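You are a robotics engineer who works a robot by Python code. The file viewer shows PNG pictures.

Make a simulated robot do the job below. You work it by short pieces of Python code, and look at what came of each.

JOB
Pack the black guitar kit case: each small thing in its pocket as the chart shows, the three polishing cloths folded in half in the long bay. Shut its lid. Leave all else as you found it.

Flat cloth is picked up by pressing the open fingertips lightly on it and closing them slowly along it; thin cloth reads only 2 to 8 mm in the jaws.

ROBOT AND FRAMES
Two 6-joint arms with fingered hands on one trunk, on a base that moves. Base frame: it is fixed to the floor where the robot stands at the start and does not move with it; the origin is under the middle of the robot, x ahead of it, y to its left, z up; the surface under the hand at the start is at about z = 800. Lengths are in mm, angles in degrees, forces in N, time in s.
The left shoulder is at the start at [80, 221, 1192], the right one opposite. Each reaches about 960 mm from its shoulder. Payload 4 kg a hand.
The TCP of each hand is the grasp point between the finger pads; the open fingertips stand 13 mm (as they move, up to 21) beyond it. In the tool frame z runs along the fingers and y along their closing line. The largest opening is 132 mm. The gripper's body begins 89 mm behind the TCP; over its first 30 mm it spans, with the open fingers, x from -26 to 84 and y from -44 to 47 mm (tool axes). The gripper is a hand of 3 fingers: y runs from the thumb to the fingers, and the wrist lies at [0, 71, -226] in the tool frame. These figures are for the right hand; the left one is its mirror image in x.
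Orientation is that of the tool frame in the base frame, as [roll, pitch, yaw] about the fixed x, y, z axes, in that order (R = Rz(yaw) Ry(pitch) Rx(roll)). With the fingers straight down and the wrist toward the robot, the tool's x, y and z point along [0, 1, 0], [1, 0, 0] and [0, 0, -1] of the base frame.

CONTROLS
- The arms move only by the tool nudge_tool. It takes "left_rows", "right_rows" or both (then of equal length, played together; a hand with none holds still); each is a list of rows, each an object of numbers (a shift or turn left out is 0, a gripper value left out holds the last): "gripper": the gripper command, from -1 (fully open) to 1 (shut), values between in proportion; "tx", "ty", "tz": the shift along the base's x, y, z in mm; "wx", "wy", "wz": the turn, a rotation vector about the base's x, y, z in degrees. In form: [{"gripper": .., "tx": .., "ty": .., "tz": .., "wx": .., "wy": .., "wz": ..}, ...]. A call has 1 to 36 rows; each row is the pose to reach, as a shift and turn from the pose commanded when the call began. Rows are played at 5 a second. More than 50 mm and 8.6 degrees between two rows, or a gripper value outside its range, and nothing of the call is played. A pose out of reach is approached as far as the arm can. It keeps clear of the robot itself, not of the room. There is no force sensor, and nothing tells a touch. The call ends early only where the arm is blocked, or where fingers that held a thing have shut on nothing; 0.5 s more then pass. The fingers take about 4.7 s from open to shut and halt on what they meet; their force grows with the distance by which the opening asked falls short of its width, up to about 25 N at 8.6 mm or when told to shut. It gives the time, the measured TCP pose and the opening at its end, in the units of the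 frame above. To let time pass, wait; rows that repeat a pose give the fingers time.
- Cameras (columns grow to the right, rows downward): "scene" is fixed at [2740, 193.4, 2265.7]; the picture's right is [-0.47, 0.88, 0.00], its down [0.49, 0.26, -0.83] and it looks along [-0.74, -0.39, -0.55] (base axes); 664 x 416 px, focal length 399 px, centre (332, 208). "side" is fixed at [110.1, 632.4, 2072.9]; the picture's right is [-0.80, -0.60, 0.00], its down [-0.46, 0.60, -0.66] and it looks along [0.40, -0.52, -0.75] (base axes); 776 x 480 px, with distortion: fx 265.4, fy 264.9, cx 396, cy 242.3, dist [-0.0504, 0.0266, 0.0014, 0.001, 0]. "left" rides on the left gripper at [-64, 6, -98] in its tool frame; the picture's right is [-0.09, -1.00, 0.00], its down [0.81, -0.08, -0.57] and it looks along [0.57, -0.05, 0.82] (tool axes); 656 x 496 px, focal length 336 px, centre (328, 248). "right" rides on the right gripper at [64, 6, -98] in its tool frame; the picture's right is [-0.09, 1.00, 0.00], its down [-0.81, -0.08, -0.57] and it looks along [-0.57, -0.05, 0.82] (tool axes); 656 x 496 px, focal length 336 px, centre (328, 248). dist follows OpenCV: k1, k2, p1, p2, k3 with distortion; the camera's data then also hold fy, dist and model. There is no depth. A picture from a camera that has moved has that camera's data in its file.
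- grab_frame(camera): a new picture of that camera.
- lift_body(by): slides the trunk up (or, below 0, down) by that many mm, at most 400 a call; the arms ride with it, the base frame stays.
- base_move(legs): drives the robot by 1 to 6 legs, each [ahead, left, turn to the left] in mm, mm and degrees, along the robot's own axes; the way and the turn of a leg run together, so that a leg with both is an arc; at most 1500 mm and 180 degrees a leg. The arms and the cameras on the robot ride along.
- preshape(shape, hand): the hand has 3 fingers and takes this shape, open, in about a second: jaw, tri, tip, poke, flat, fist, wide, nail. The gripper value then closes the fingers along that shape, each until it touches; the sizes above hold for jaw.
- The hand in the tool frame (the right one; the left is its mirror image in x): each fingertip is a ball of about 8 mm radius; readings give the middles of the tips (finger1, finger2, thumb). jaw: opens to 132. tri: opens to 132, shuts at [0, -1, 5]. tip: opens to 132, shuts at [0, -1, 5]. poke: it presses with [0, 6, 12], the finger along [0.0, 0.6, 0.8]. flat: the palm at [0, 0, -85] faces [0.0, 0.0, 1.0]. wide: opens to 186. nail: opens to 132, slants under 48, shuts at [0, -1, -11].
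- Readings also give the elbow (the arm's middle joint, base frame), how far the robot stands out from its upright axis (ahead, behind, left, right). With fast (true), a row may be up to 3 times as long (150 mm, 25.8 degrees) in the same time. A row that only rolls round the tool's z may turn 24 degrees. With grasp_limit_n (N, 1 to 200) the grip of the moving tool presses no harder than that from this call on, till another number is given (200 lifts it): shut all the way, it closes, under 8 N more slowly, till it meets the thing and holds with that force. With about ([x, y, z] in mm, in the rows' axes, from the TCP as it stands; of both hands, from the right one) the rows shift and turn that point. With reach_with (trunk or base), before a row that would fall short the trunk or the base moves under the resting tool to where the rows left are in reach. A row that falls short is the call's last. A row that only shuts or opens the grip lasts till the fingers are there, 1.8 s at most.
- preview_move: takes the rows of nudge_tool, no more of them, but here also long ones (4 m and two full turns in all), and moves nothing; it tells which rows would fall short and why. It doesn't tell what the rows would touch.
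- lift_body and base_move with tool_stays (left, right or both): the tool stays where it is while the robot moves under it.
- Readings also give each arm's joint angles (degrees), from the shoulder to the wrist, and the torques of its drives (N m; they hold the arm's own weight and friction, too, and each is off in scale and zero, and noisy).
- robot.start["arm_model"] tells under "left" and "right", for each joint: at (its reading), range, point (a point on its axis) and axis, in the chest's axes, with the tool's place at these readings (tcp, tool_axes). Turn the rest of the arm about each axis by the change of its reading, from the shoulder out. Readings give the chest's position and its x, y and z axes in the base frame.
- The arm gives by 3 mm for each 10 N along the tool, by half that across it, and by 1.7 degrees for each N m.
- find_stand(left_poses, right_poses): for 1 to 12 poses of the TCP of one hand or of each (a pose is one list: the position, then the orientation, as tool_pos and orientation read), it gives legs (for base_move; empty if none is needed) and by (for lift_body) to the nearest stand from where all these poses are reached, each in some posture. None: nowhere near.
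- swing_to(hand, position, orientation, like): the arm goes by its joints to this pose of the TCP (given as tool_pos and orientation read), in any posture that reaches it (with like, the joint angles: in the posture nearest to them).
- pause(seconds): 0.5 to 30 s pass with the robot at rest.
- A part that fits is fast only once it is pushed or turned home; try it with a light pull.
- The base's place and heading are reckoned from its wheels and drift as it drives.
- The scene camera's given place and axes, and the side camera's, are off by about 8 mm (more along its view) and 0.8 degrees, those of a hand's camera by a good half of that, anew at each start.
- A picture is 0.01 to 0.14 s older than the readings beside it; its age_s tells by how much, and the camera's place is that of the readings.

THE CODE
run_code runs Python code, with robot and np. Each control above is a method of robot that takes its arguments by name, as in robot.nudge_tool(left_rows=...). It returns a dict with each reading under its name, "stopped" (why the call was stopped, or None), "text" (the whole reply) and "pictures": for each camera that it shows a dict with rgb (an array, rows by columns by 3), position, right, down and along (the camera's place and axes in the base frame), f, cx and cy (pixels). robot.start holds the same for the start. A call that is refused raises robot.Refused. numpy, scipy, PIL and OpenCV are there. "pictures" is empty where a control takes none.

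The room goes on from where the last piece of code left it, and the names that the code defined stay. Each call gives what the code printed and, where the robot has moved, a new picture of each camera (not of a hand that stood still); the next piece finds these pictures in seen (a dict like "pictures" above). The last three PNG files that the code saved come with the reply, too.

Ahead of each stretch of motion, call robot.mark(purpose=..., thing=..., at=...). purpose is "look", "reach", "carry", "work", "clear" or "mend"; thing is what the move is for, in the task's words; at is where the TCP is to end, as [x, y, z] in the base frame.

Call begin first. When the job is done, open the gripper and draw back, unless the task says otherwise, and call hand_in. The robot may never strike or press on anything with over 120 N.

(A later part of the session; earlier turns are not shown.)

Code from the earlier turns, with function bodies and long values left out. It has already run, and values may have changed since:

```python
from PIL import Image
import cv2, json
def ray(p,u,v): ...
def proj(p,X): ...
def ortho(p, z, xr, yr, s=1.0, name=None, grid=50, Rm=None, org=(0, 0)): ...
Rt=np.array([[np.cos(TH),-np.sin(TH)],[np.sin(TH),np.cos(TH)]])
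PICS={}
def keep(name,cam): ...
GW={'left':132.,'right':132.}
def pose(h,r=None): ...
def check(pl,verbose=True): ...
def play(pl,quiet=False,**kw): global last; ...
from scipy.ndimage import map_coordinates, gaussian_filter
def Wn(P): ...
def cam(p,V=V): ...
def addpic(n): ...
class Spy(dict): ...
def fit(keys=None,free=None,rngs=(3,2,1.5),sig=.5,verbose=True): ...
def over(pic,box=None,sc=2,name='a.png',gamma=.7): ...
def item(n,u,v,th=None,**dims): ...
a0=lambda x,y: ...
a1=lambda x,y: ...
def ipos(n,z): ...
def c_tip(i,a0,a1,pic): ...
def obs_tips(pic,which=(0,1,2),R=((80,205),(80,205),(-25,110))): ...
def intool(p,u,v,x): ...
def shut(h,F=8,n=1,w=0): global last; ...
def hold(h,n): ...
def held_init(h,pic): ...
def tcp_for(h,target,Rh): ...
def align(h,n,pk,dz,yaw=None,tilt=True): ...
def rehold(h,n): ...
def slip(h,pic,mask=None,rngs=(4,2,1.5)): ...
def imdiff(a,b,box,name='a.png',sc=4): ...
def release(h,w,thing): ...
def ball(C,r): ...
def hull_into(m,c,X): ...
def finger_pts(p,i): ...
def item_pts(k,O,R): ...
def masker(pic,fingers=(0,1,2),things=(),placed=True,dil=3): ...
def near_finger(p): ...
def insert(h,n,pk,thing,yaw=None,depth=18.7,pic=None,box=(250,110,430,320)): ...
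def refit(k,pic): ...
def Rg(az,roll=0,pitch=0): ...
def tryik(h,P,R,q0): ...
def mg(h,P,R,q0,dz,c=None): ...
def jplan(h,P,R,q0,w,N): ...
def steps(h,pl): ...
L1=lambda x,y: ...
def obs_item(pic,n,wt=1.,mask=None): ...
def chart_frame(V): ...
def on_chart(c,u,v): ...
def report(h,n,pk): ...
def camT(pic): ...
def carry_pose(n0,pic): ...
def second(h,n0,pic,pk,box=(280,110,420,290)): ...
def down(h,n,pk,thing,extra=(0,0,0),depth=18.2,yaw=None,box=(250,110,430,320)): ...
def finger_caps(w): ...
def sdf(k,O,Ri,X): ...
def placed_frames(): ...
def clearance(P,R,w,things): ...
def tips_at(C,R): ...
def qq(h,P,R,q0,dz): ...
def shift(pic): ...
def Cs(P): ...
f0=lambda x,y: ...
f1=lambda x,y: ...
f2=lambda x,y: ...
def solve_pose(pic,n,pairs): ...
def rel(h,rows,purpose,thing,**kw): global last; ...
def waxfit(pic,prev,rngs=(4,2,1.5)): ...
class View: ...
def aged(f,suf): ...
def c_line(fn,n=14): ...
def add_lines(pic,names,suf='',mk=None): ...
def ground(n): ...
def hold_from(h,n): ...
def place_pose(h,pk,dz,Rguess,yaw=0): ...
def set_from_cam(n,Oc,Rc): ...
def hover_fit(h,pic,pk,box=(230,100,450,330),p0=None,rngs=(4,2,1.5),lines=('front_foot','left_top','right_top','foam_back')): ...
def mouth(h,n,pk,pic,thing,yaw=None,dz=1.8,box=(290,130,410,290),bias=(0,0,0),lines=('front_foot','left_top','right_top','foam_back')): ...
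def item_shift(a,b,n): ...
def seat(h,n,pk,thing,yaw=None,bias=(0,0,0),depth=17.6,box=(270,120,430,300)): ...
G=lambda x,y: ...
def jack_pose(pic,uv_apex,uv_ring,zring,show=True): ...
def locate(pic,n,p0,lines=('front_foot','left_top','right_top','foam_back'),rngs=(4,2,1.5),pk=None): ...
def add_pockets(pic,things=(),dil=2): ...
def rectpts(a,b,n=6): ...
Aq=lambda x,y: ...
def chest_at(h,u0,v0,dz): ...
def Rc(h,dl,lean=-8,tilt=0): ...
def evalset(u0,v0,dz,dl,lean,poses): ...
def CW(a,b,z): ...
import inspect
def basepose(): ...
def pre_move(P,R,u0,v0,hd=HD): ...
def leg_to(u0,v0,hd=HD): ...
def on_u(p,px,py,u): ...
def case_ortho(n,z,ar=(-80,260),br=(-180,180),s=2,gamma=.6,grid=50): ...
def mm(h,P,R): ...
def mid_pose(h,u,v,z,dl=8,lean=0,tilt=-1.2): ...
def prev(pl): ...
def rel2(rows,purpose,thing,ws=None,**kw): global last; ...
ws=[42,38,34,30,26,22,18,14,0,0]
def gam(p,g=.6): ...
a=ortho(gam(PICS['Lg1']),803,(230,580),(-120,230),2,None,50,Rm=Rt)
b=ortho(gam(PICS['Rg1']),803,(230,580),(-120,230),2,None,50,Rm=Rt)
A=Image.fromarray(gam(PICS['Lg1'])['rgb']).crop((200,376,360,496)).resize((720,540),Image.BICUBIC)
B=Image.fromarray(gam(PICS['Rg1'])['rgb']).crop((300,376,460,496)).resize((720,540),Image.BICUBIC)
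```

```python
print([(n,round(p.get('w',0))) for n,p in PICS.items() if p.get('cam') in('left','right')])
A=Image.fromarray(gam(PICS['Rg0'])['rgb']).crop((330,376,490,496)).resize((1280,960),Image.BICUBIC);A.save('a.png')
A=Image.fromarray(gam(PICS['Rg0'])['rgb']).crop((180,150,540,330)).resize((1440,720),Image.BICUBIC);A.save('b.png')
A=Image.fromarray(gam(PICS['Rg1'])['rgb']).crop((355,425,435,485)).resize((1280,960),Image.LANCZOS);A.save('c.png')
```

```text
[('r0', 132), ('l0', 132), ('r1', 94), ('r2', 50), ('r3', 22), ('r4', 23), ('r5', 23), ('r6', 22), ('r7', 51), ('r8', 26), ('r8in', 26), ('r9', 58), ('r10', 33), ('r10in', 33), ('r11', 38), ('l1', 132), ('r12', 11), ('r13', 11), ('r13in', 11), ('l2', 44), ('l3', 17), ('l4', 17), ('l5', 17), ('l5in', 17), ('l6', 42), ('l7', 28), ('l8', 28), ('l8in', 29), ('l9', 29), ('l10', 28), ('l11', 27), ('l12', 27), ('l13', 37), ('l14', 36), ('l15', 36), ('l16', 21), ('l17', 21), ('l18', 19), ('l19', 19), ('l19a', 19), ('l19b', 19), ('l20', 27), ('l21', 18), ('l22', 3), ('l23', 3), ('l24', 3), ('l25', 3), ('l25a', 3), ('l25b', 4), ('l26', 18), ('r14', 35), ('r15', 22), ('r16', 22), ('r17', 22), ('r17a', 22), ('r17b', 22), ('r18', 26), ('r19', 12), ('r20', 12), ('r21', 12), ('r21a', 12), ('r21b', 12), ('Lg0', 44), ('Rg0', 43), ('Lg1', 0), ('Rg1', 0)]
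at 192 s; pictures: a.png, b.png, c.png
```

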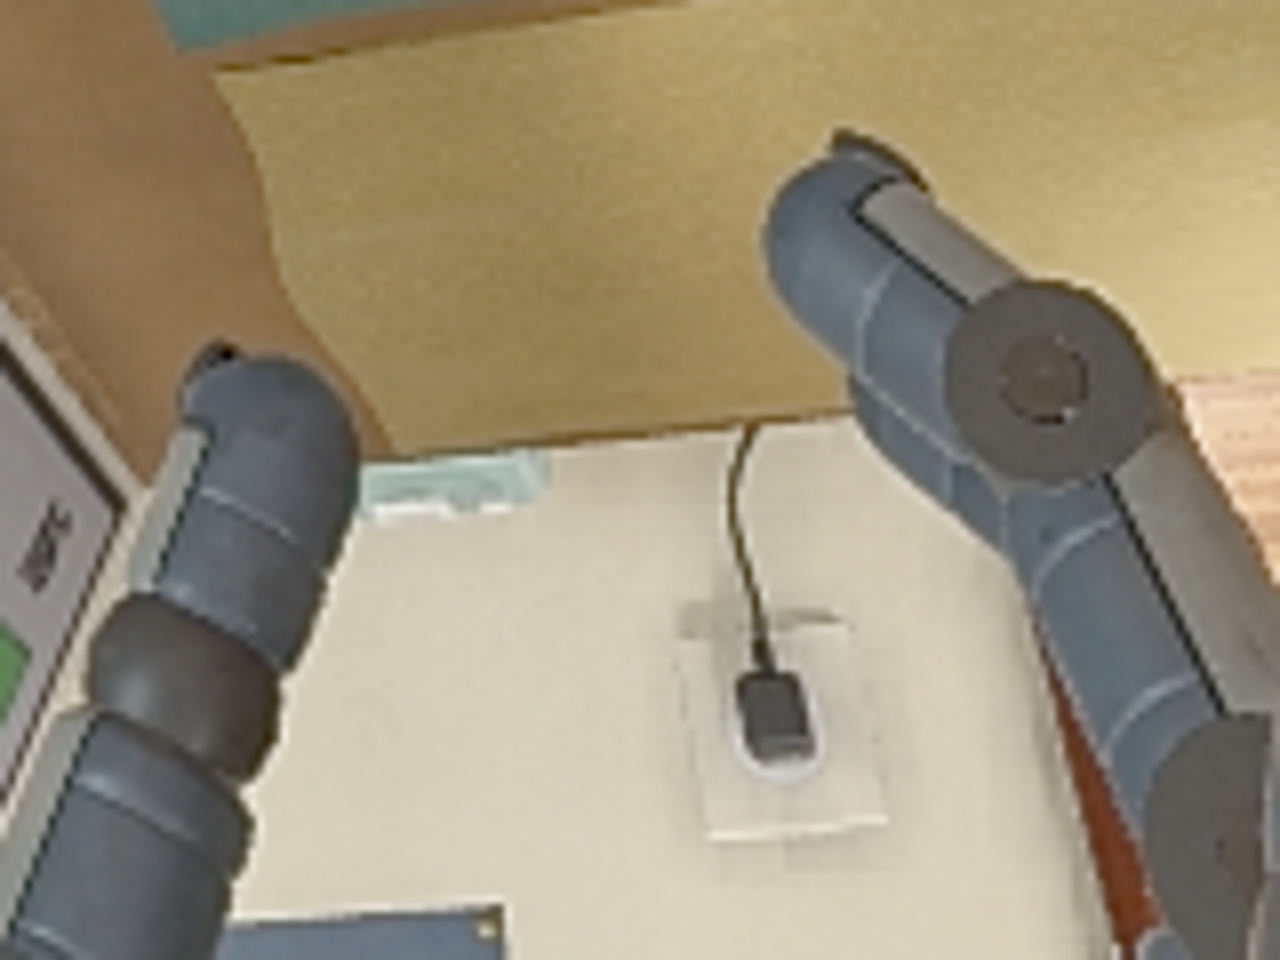

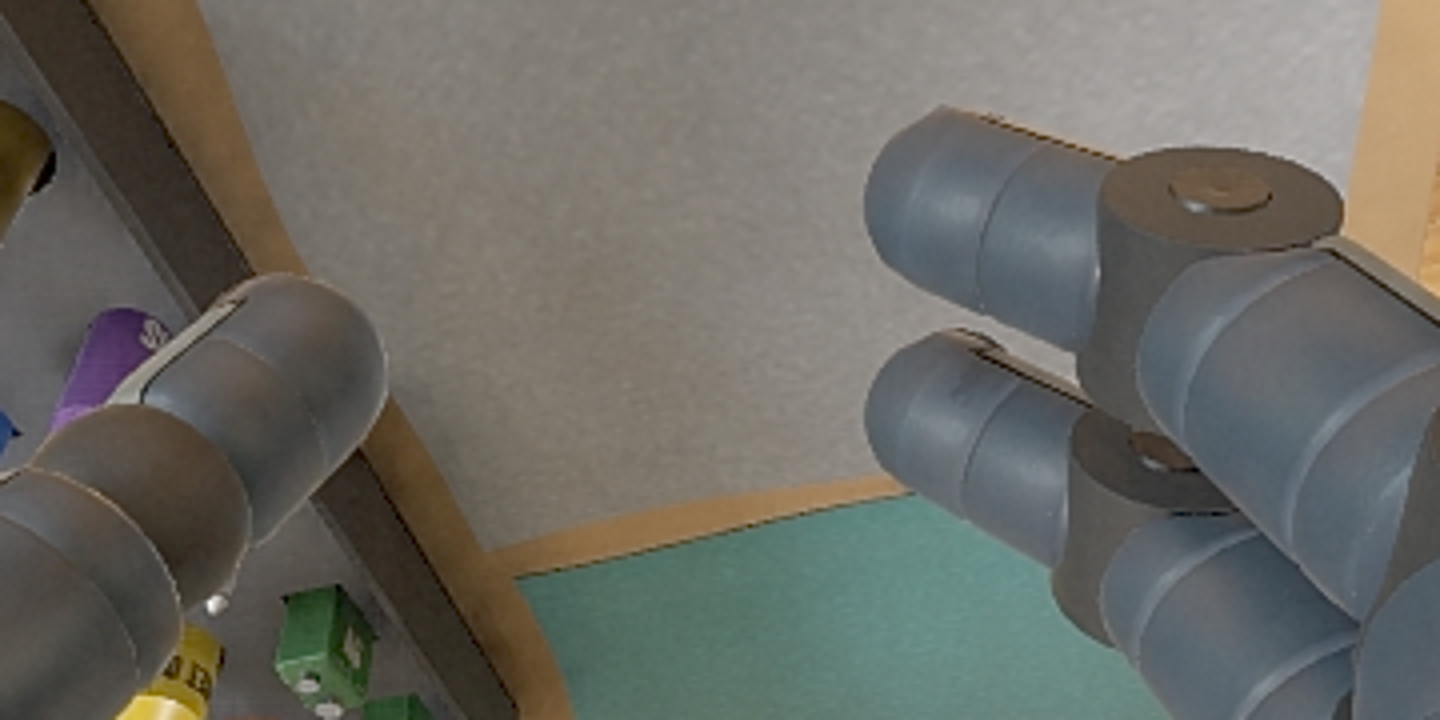

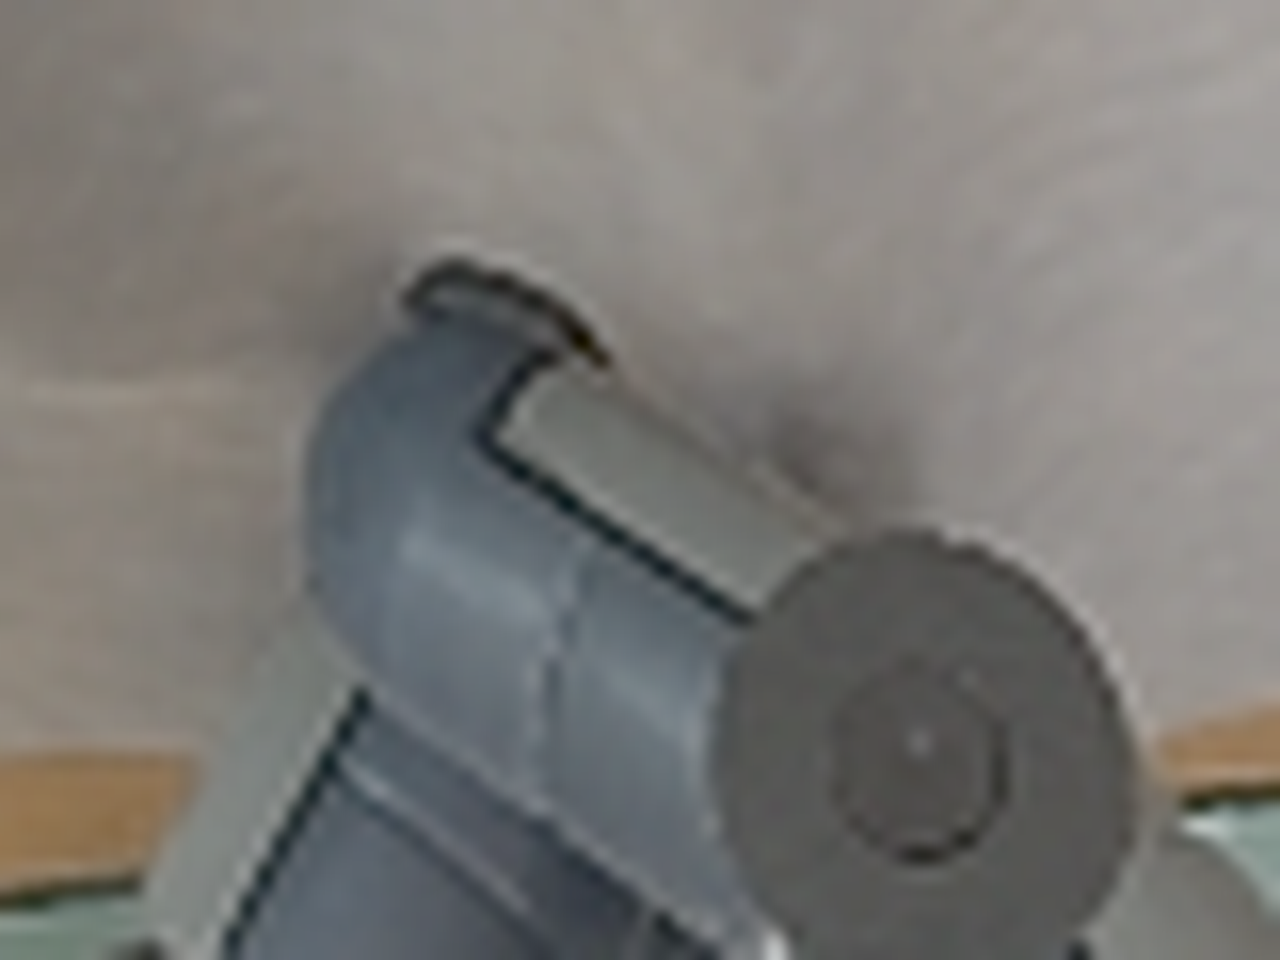

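```python
rel2({'left':[(0,0,6),(0,0,15),(0,0,22)],'right':[(0,0,6),(0,0,15),(0,0,22)]},'mend','grey polishing cloth')
keep('Lg2','left');keep('Rg2','right');addpic('Lg2');addpic('Rg2')
def both(nl,nr,ur=(230,580),vr=(-120,230),s=2,z=803,name='a.png'):
    a=ortho(gam(PICS[nl]),z,ur,vr,s,None,50,Rm=Rt);b=ortho(gam(PICS[nr]),z,ur,vr,s,None,50,Rm=Rt)
    Image.fromarray(np.hstack([a,b])).save(name)
both('Lg2','Rg2')
```

```text
t 193.4 None
left moved [ 0.6  0.4 22.1] T [400.  146.  836.6] w 0.0 [[-11.8, 4.4, 4.7], [12.5, 4.7, 5.5], [0.4, -3.9, 4.3]] [-1.16, 6.54, -0.38, 7.61, -0.23, -0.25, 0.27]
right moved [ 0.1 -0.2 22.6] T [400.5 -45.1 837.2] w 0.0 [[12.2, 2.9, 5.1], [-12.4, 2.8, 4.5], [-0.1, -4.2, 3.3]] [2.63, -1.17, 1.24, 9.3, -0.38, 0.29, -0.22]
at 194 s; pictures: scene, right, left, side, a.png
```

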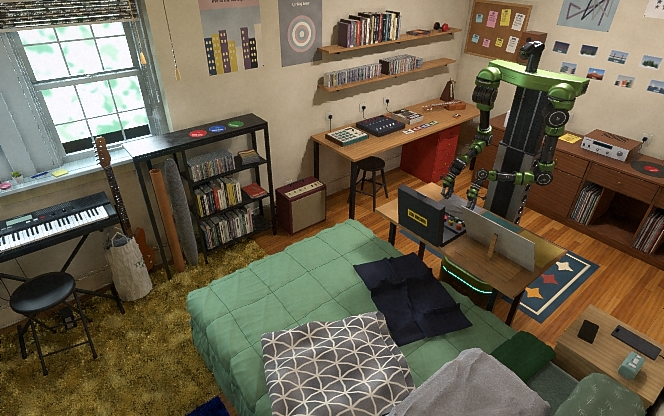

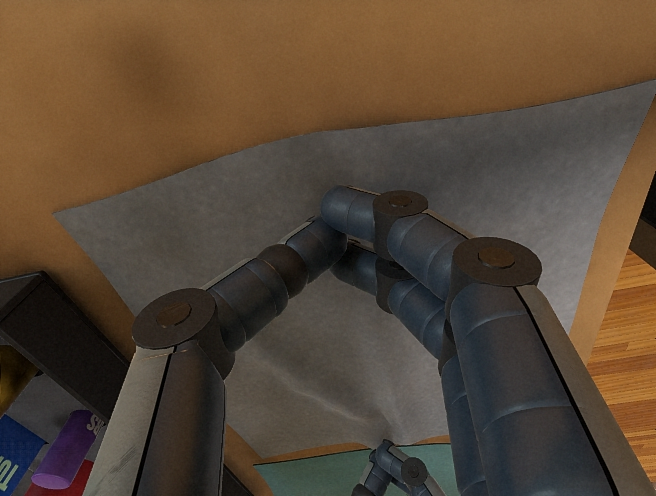

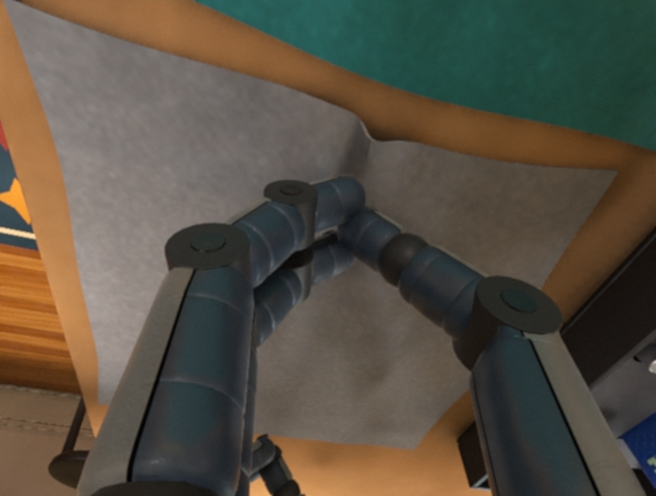

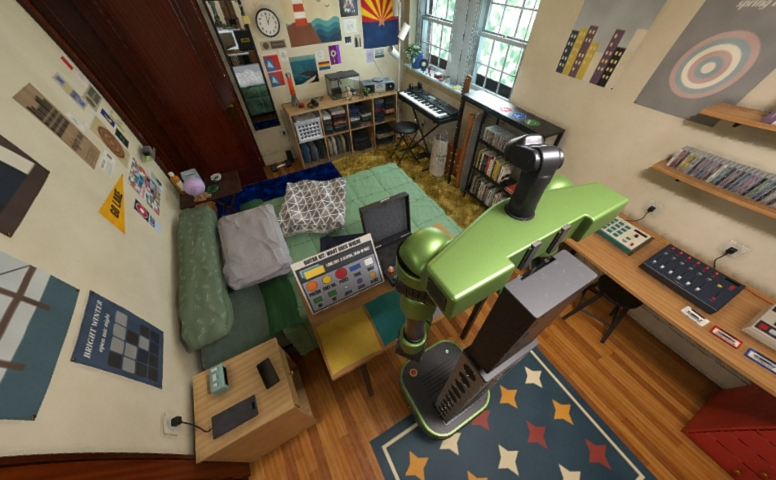

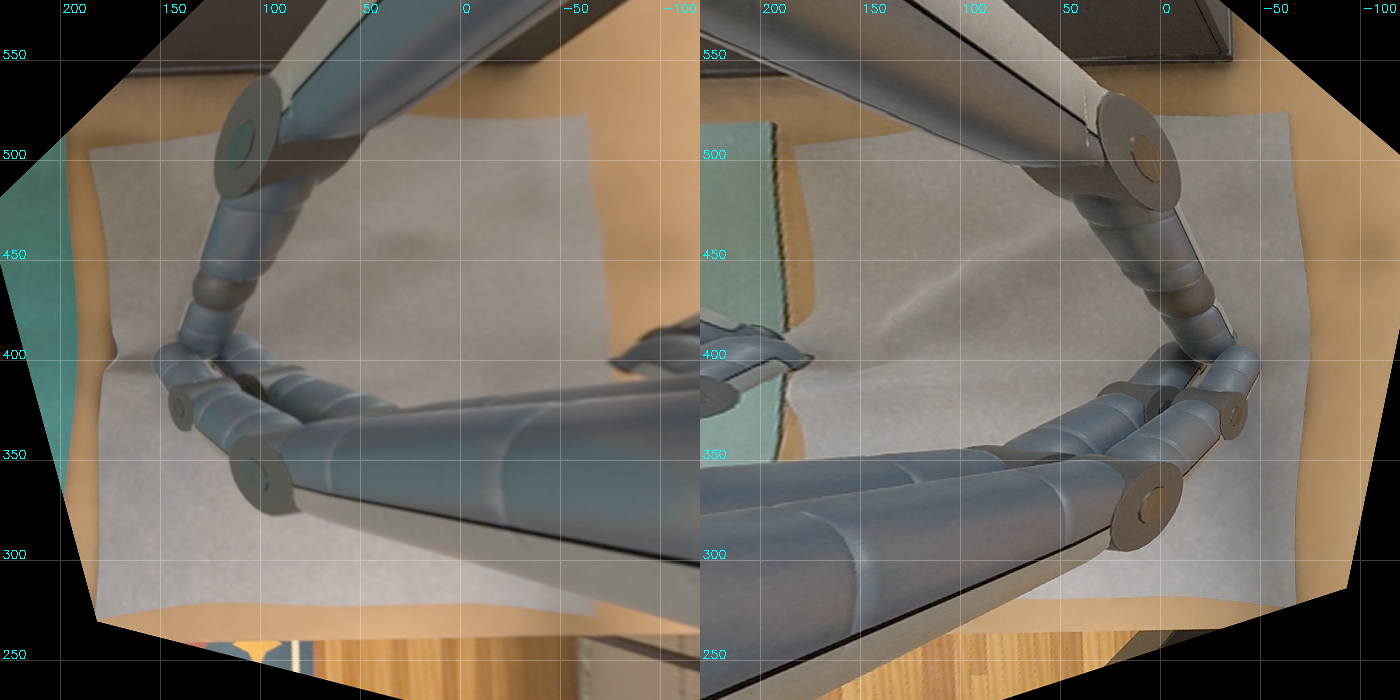

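```python
robot.mark(purpose='mend',thing='grey polishing cloth',at=pose('left')[0].round(1).tolist())
last=robot.preshape(shape='tip',hand='left');GW['left']=132
print(last['text'])
```

```text
clock: 195.1
left_tool_pos: [424.7, -29.4, 836.5]
left_orientation: [178.8, 0.2, -104.1]
left_gripper_width: 130.0
left_shape: tip
left_fingertips: [[-12.0, 65.3, 7.5], [12.7, 66.9, 7.0], [-0.7, -70.0, 6.0]]
left_joint angles: [-53.2, -11.6, 0.0, 100.3, -36.2, -71.2, -112.2]
left_joint torques: [-1.01, 6.15, -0.12, 7.74, -0.25, -0.14, 0.24]
left_elbow: [262.0, 321.0, 1111.0]
right_tool_pos: [347.4, -204.1, 837.1]
right_orientation: [178.8, 0.0, -120.1]
right_gripper_width: 0.0
right_shape: jaw
right_fingertips: [[12.2, 2.9, 5.1], [-12.5, 4.3, 5.0], [0.4, -4.7, 3.5]]
right_joint angles: [-9.0, -30.4, 0.0, 113.7, -14.8, -46.0, -156.3]
right_joint torques: [2.14, -0.84, 0.81, 9.13, -0.49, 0.38, -0.2]
right_elbow: [-48.0, -89.0, 1144.0]
trunk travel left (down, up): [-739.0, 101.0]
robot x, y, heading: [112.0, 109.0, -22.1]
stands out: [420.0, 290.0, 320.0, 300.0]
chest position: [131.1, 102.2, 1487.5]
chest axes: [[0.9259, -0.3776, -0.012], [0.3776, 0.926, 0.0004], [0.011, -0.0049, 0.9999]]
at 195 s; pictures: scene, left, side
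```

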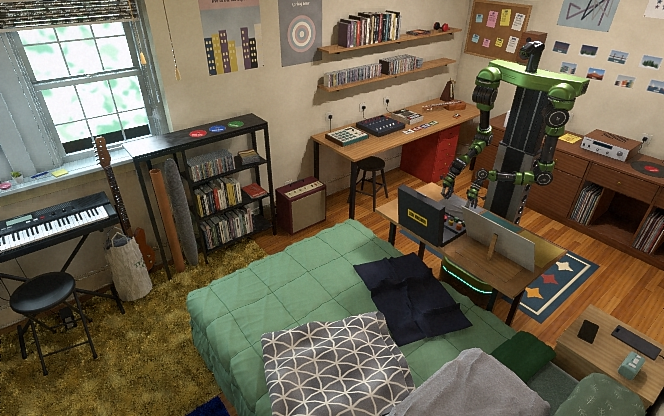

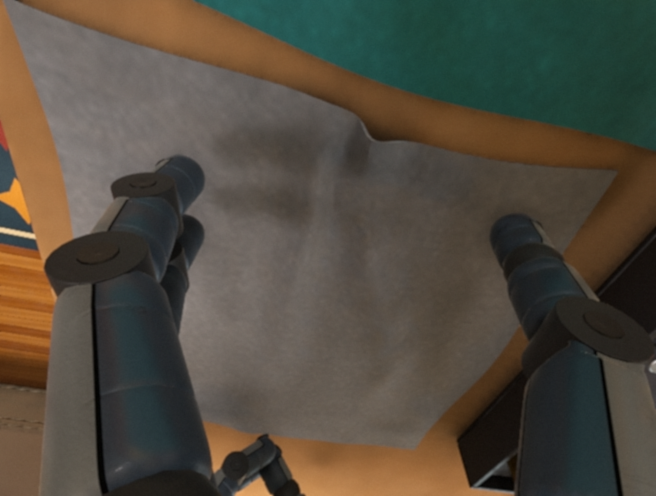

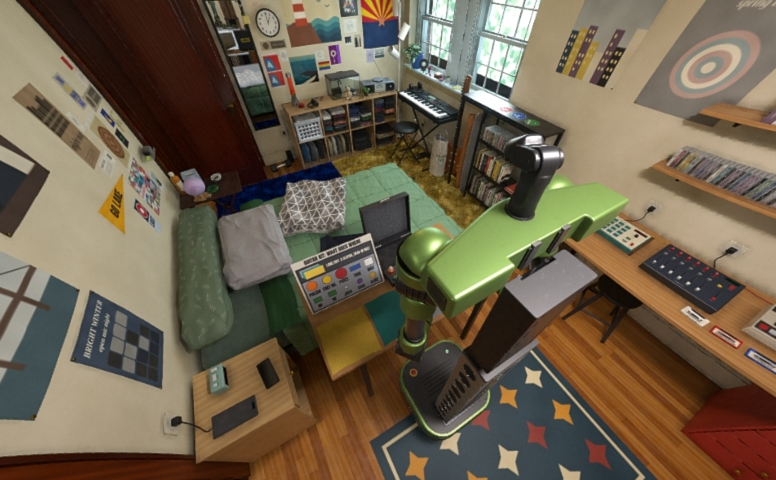

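```python
g=robot.grab_frame(camera='right');print({k:g[k] for k in g if 'left_f' in k or 'width' in k})
keep('Rg3','right');addpic('Rg3');keep('Lg3','left');addpic('Lg3')
A=Image.fromarray(gam(PICS['Rg3'])['rgb']).crop((260,396,540,496)).resize((1400,500),Image.LANCZOS);A.save('a.png')
A=Image.fromarray(gam(PICS['Lg3'])['rgb']).resize((1312,992),Image.LANCZOS);A.save('b.png')
print(robot.start.keys())
```

```text
{}
dict_keys(['stopped', 'text', 'clock', 'left_tool_pos', 'left_orientation', 'left_gripper_width', 'left_shape', 'left_fingertips', 'left_joint angles', 'left_joint torques', 'left_elbow', 'right_tool_pos', 'right_orientation', 'right_gripper_width', 'right_shape', 'right_fingertips', 'right_joint angles', 'right_joint torques', 'right_elbow', 'trunk travel left (down, up)', 'robot x, y, heading', 'stands out', 'chest position', 'chest axes', 'pictures', 'arm_model'])
at 195 s; pictures: a.png, b.png
```

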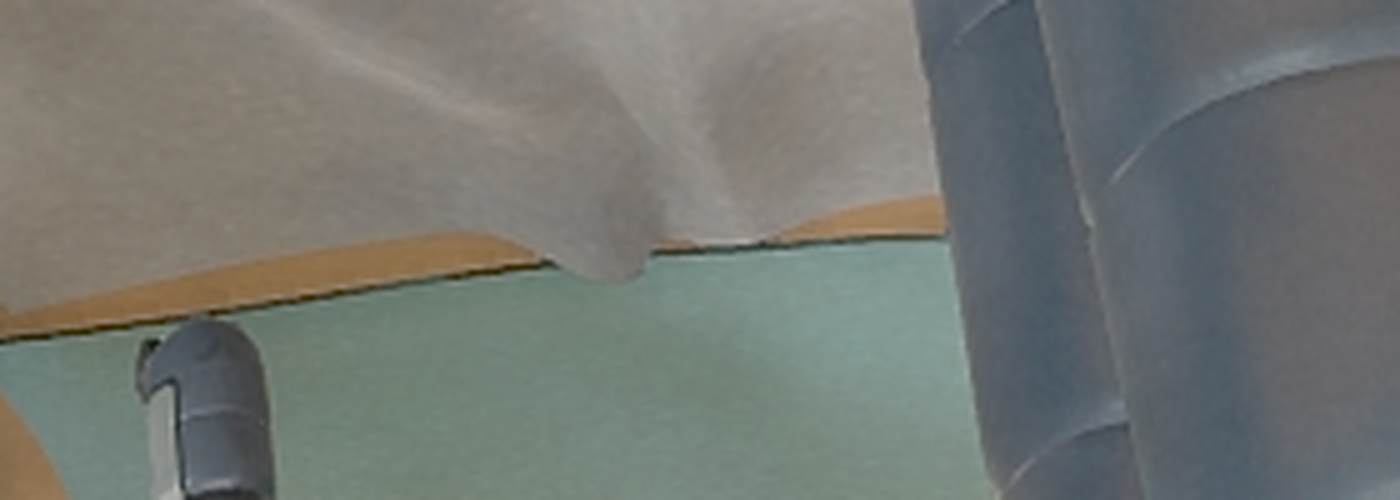

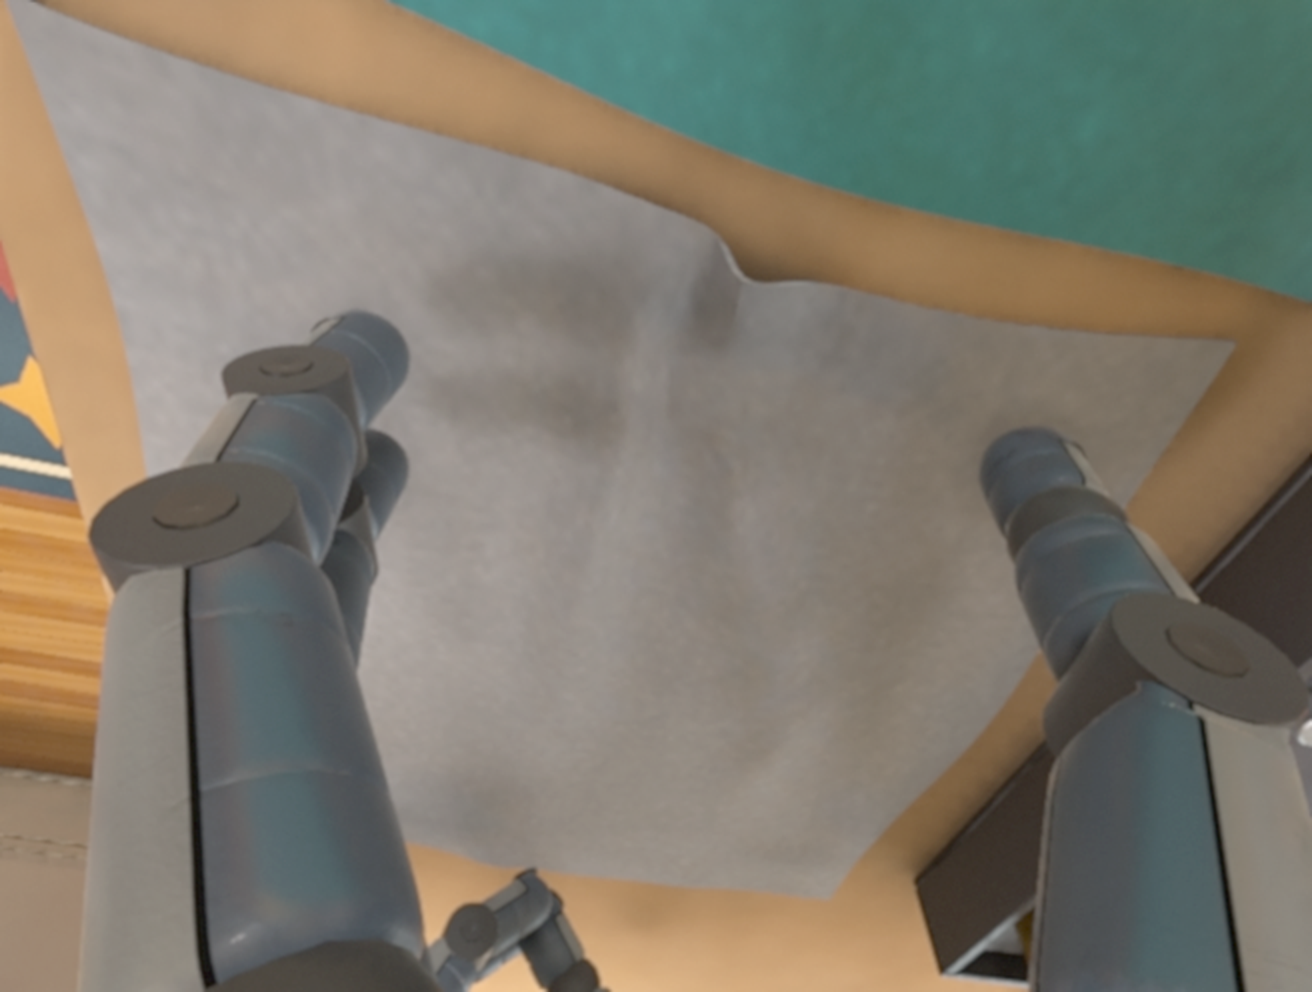

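```python
def tool_on_x(n,px,py,x):
    p=PICS[n];c=cam(p);o,d=ray(c,px,py);o=p['R'].T@(o-p['tcp']);d=p['R'].T@d;return (o+d*(x-o[0])/d[0]).round(1)
print('w44 f',tool_on_x('Rg0',485,197.5,22),PICS['Rg0']['tips'][0],'tip',tool_on_x('Rg0',420,203,12),'thumb joint',tool_on_x('Rg0',213,275,0),'thumb tip',tool_on_x('Rg0',251,243,0))
print('w132 f',tool_on_x('Lg3',143,182,-22),'tip',tool_on_x('Lg3',180,179,-12),'thumb joint',tool_on_x('Lg3',533,270,0),'tip',tool_on_x('Lg3',513,237,0))
print('w0 f',tool_on_x('Rg1',393,202,22),PICS['Rg1']['tips'][0])
ims=[]
for n in ['r0','r1','r9']:
    ims.append(np.array(Image.fromarray(gam(PICS[n])['rgb']).crop((60,120,620,340)).resize((1400,550),Image.LANCZOS)))
Image.fromarray(np.vstack(ims[:2])).save('a.png')
```

```text
w44 f [ 22.   41.5 -16.1] [12.  30.3  4.6] tip [12.  28.7  2. ] thumb joint [  0.  -40.8 -13.7] thumb tip [  0.  -31.6   3.7]
w132 f [-22.   60.4 -16.4] tip [-12.   60.7   8.2] thumb joint [  0.  -61.1 -13.6] tip [  0.  -63.8   6.9]
w0 f [ 22.   17.2 -14.6] [11.9  1.1  4.1]
at 195 s; pictures: a.png
```

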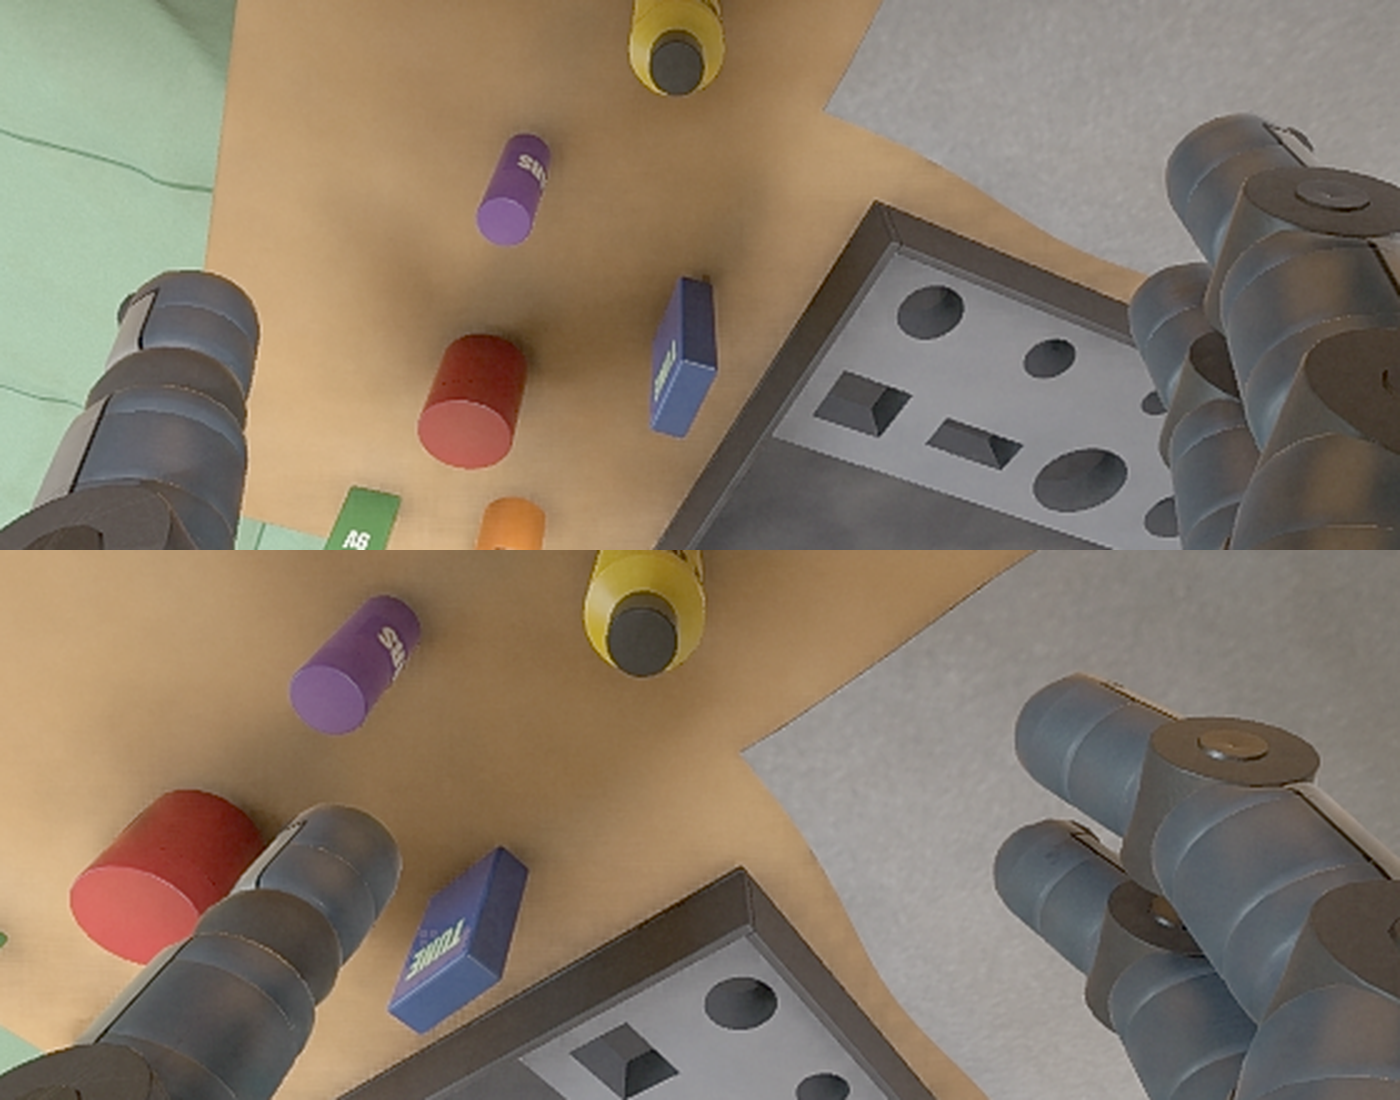

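```python
robot.mark(purpose='mend',thing='grey polishing cloth',at=pose('right')[0].round(1).tolist())
last=robot.preshape(shape='tip',hand='right');GW['right']=132
for h in('left','right'): print(h,last[h+'_gripper_width'],last[h+'_fingertips'])
keep('Rg4','right');addpic('Rg4');keep('Lg4','left');addpic('Lg4')
A=Image.fromarray(gam(PICS['Rg4'])['rgb']).crop((240,396,520,496)).resize((1400,500),Image.LANCZOS)
B=Image.fromarray(gam(PICS['Lg4'])['rgb']).crop((140,396,420,496)).resize((1400,500),Image.LANCZOS)
Image.fromarray(np.vstack([np.array(A),np.array(B)])).save('a.png')
```

```text
left 131.8 [[-12.1, 73.6, 5.2], [12.3, 73.8, 5.5], [-0.2, -75.4, 4.2]]
right 131.0 [[12.5, 68.2, 7.9], [-12.0, 66.8, 7.2], [-0.4, -72.8, 4.7]]
at 196 s; pictures: scene, right, side, a.png
```

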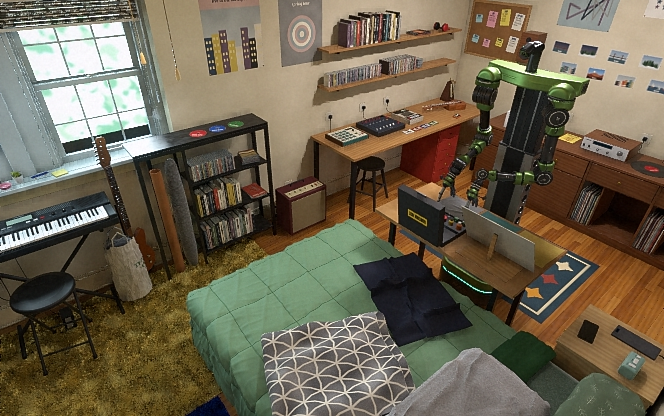

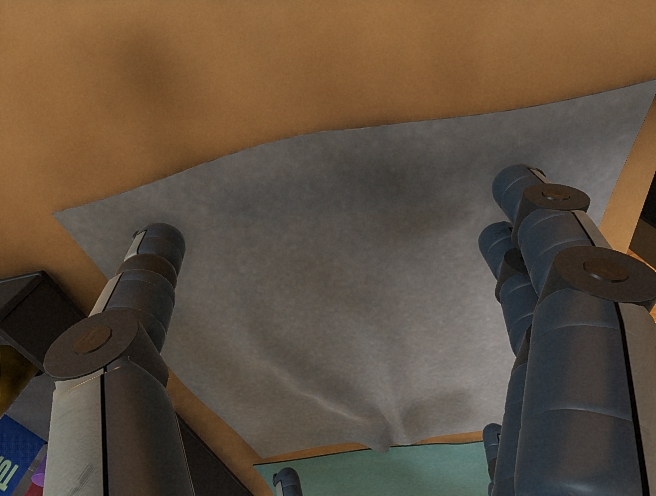

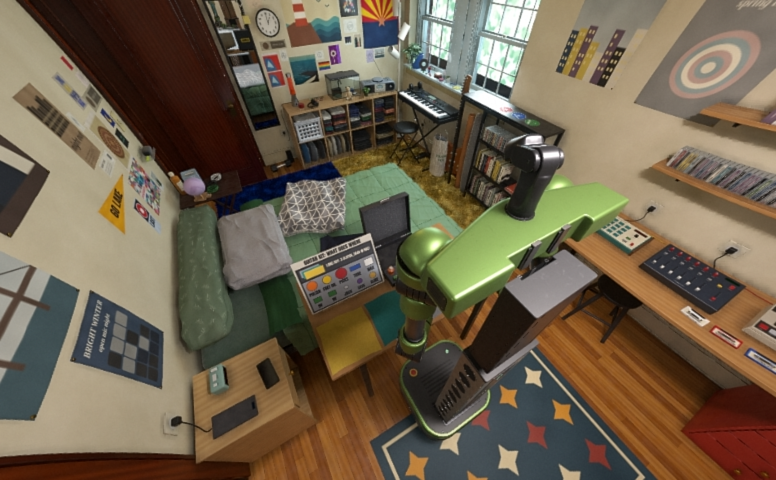

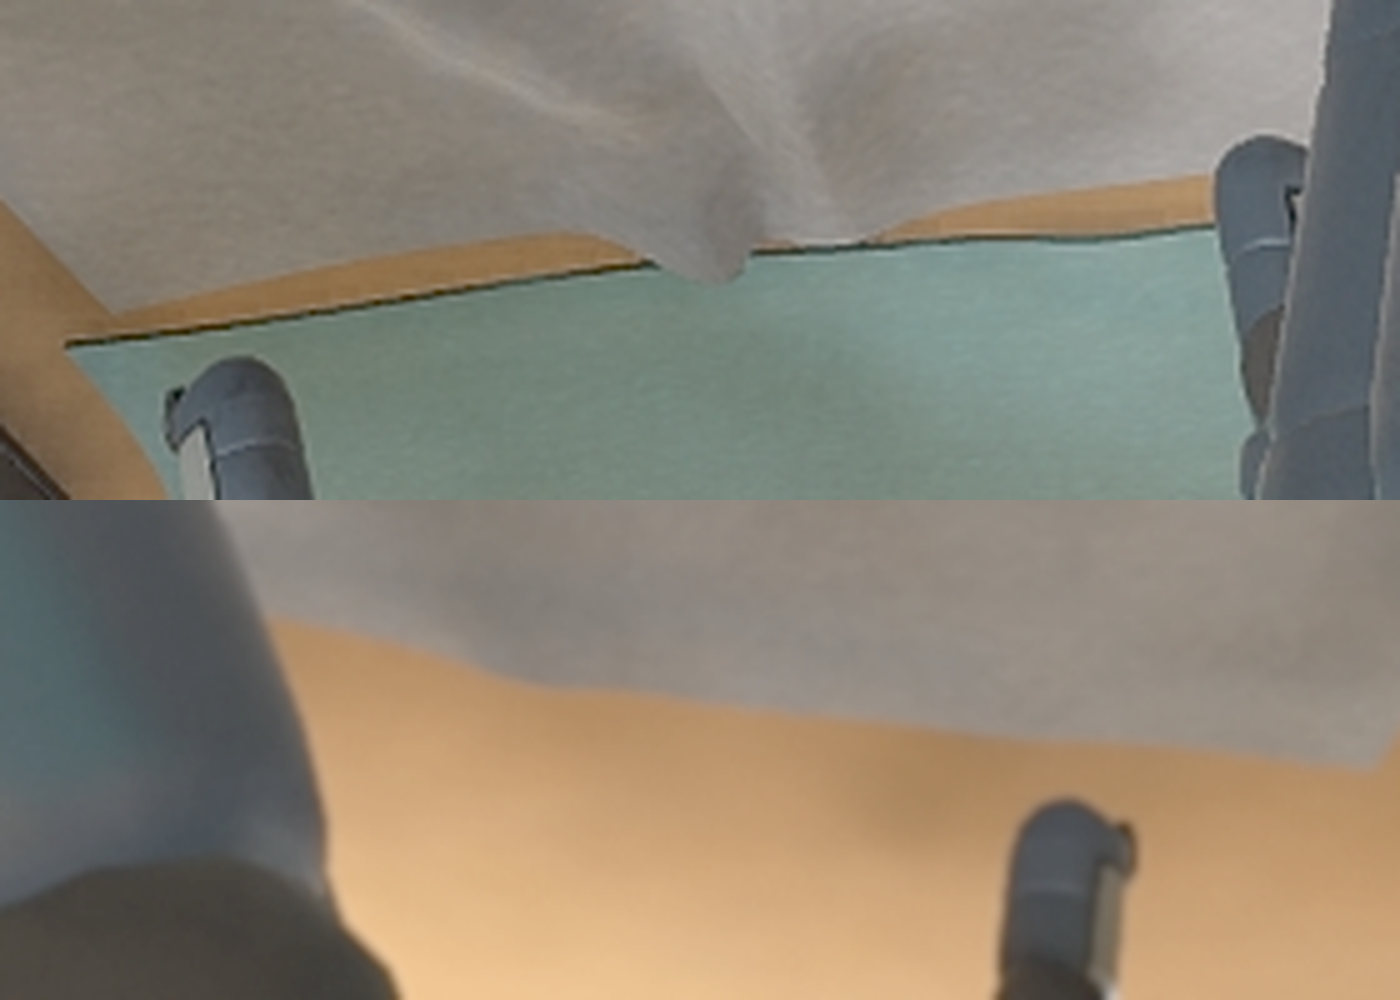

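```python
tg={'left':(392.5,143,813.8),'right':(402,-41,814.6)}
pl={h:[] for h in tg}
for h in tg:
    P0,R0=pose(h);P1,R1=mid_pose(h,*tg[h],tilt=-.5)
    for s,dz,w in[(.3,19,127),(.7,15,121),(1,11,115),(1,8,109),(1,5,104),(1,3,100),(1,1.2,100),(1,0,100)]:
        P=P0+(P1-P0)*s;P[2]=P1[2]+dz;pl[h].append((P,R1,w))
check(pl)
if prev(pl):
    robot.mark(purpose='mend',thing='grey polishing cloth',at=pl['right'][-1][0].round(1).tolist())
    play(pl)
    for h in tg: print(h,last[h+'_fingertips'],last[h+'_joint torques'])
def snap(k):
    for h,c in(('left','L'),('right','R')): keep(c+k,h);addpic(c+k)
snap('g5')
```

```text
left 8 rows; margin 44 err 0.0 elbow z 1112 q [ -55.   -11.6    0.    96.3  -38.2  -68.8 -107.8]
right 8 rows; margin 17 err 0.0 elbow z 1143 q [ -10.6  -29.5    0.   109.2  -17.7  -42.4 -152.4]
every row is in reach
t 197.9 stopped: None
  left T [392.  143.  814.7] miss [-0.4  0.2  0.9] [ 0.1 -0.   0. ] w 101.0 q [ -55.  -12.    0.   96.  -38.  -69. -108.]
  right T [402.8 -40.7 815.4] miss [ 0.8 -0.   0.8] [ 0.2 -0.1  0. ] w 99.5 q [ -10.  -30.    0.  109.  -17.  -42. -153.]
left [[-11.9, 58.3, 5.2], [12.3, 57.9, 5.5], [-0.2, -58.5, 4.6]] [-1.5, 6.56, -0.27, 7.22, -0.32, -0.11, 0.29]
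right [[11.8, 57.0, 4.9], [-12.1, 58.0, 5.6], [-0.1, -58.6, 5.1]] [3.08, -1.45, 1.21, 7.9, -0.49, 0.14, -0.25]
at 198 s; pictures: scene, right, left, side
```

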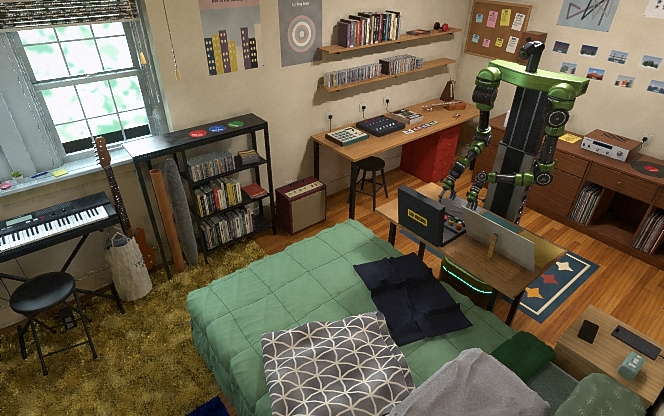

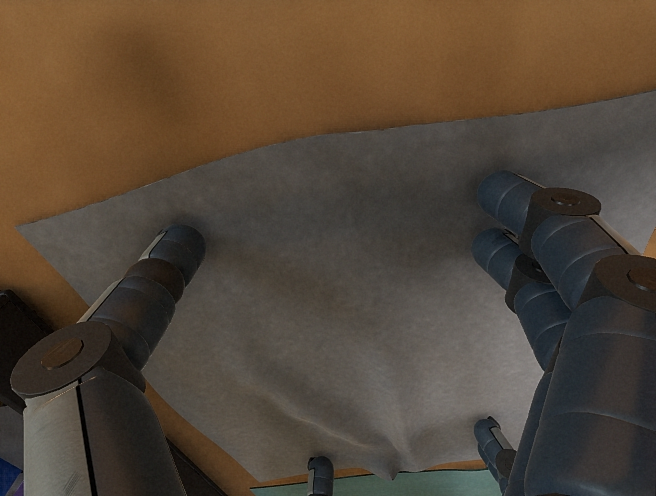

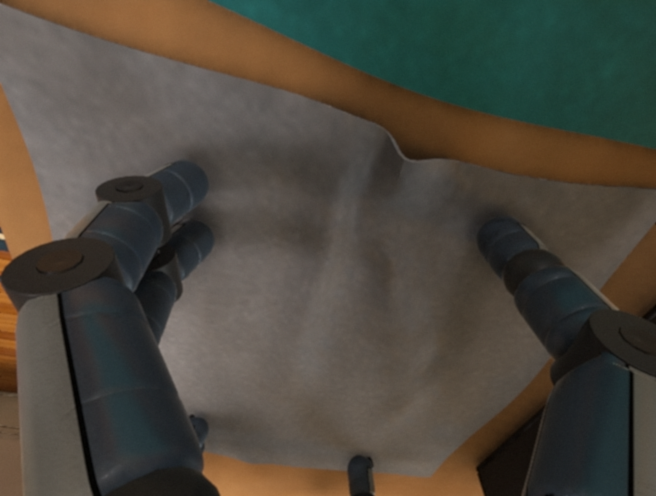

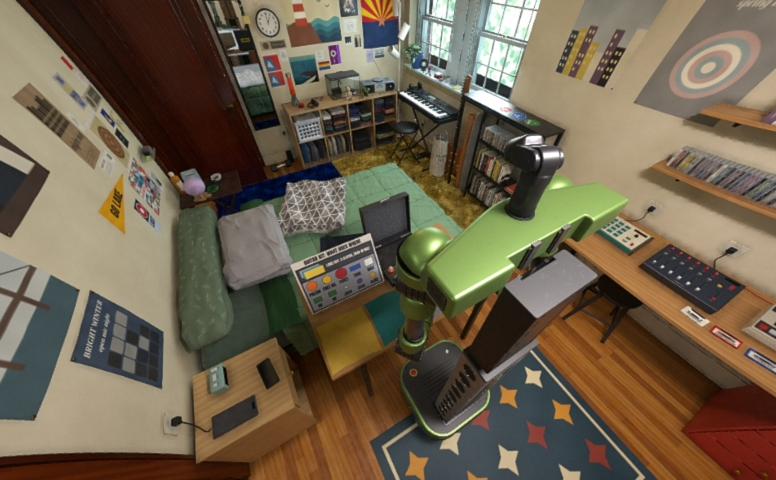

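```python
ws=[96,92,88,84]
rel2({'left':[(0,0,0)]*len(ws),'right':[(0,0,0)]*len(ws)},'reach','grey polishing cloth',ws=ws)
snap('g6')
def edges(n,vs,ur=(230,545),thr=None):
    """near and far edge of the cloth along lines v=const (table is orange)"""
    c=cam(PICS[n]);out=[]
    im=PICS[n]['rgb'].astype(np.float32)
    for v in vs:
        us=np.arange(ur[0],ur[1],.5);uv=proj(c,Wn(np.c_[us,np.full(len(us),v),np.full(len(us),803.)])).astype(np.float32)
        ok=(uv[:,0]>0)&(uv[:,0]<655)&(uv[:,1]>0)&(uv[:,1]<495)
        s=cv2.remap(im,uv[None,:,0],uv[None,:,1],cv2.INTER_LINEAR)[0]
        o=(s[:,0]-s[:,2])/(s[:,0]+s[:,2]+1);t=(o>.24)&ok&(s[:,0]>40)
        d=np.diff(t.astype(int));g=ok[1:]&ok[:-1]
        out.append((v,us[1:][(d==-1)&g].tolist(),us[1:][(d==1)&g].tolist()))
    return out
def flow(n0,n1,pts,z=803,hw=9,rng=22):
    res=[]
    for u,v in pts:
        g=lambda n,r:cv2.cvtColor(ortho(gam(PICS[n]),z,(u-r,u+r),(v-r,v+r),3,None,0,Rm=Rt),cv2.COLOR_RGB2GRAY).astype(np.float32)
        a,b=g(n0,hw),g(n1,hw+rng);hp=lambda x:gaussian_filter(x,1)-gaussian_filter(x,7)
        m=cv2.matchTemplate(hp(b),hp(a),cv2.TM_CCOEFF_NORMED);i,j=np.unravel_index(m.argmax(),m.shape)
        res.append(((u,v),round(rng-i/3,1),round(rng-j/3,1),round(float(m.max()),2)))
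    return res
print(flow('Lg5','Lg6',[(330,166),(360,140),(425,140),(460,160)]))
print(flow('Rg5','Rg6',[(335,-58),(370,-40),(435,-40),(470,-55)]))
for n in('Lg5','Lg6'): print(n,edges(n,[175,150,60,-40]))
for n in('Rg5','Rg6'): print(n,edges(n,[-60,-40,60,150]))
both('Lg6','Rg6')
```

```text
t 200.9 None
left moved [-0.1 -0.1  0.1] T [392.  142.9 814.8] w 73.5 [[-12.4, 45.5, 5.5], [12.6, 44.7, 6.3], [0.0, -43.9, 3.7]] [-0.93, 5.96, -0.24, 7.25, -0.22, -0.23, 0.21]
right moved [-0.6 -0.4  0. ] T [402.2 -41.1 815.4] w 43.0 [[11.8, 27.7, 5.0], [-11.9, 28.6, 5.0], [0.6, -29.7, 2.8]] [1.86, -1.15, 1.02, 8.83, -0.39, 0.34, -0.22]
[((330, 166), np.float64(-9.0), np.float64(-6.0), 0.4), ((360, 140), np.float64(5.7), np.float64(0.7), 0.47), ((425, 140), np.float64(1.3), np.float64(3.7), 0.34), ((460, 160), np.float64(-17.3), np.float64(-3.3), 0.76)]
[((335, -58), np.float64(18.3), np.float64(3.3), 0.42), ((370, -40), np.float64(-11.3), np.float64(-5.3), 0.3), ((435, -40), np.float64(-15.0), np.float64(-4.0), 0.31), ((470, -55), np.float64(2.3), np.float64(17.7), 0.51)]
Lg5 [(175, [419.5], [400.0]), (150, [276.5], [510.0]), (60, [255.0, 541.0], [523.5]), (-40, [234.0], [521.0])]
Lg6 [(175, [323.0, 454.5], [393.0, 491.0]), (150, [], [493.0]), (60, [267.5, 533.0], [505.5]), (-40, [243.0], [494.5])]
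Rg5 [(-60, [], [524.5]), (-40, [], [523.0]), (60, [535.5], [525.5]), (150, [543.5], [511.0])]
Rg6 [(-60, [302.5], [496.0]), (-40, [301.5], [497.0]), (60, [263.5, 517.0], [507.0]), (150, [543.5], [495.0])]
at 201 s; pictures: scene, right, left, side, a.png
```

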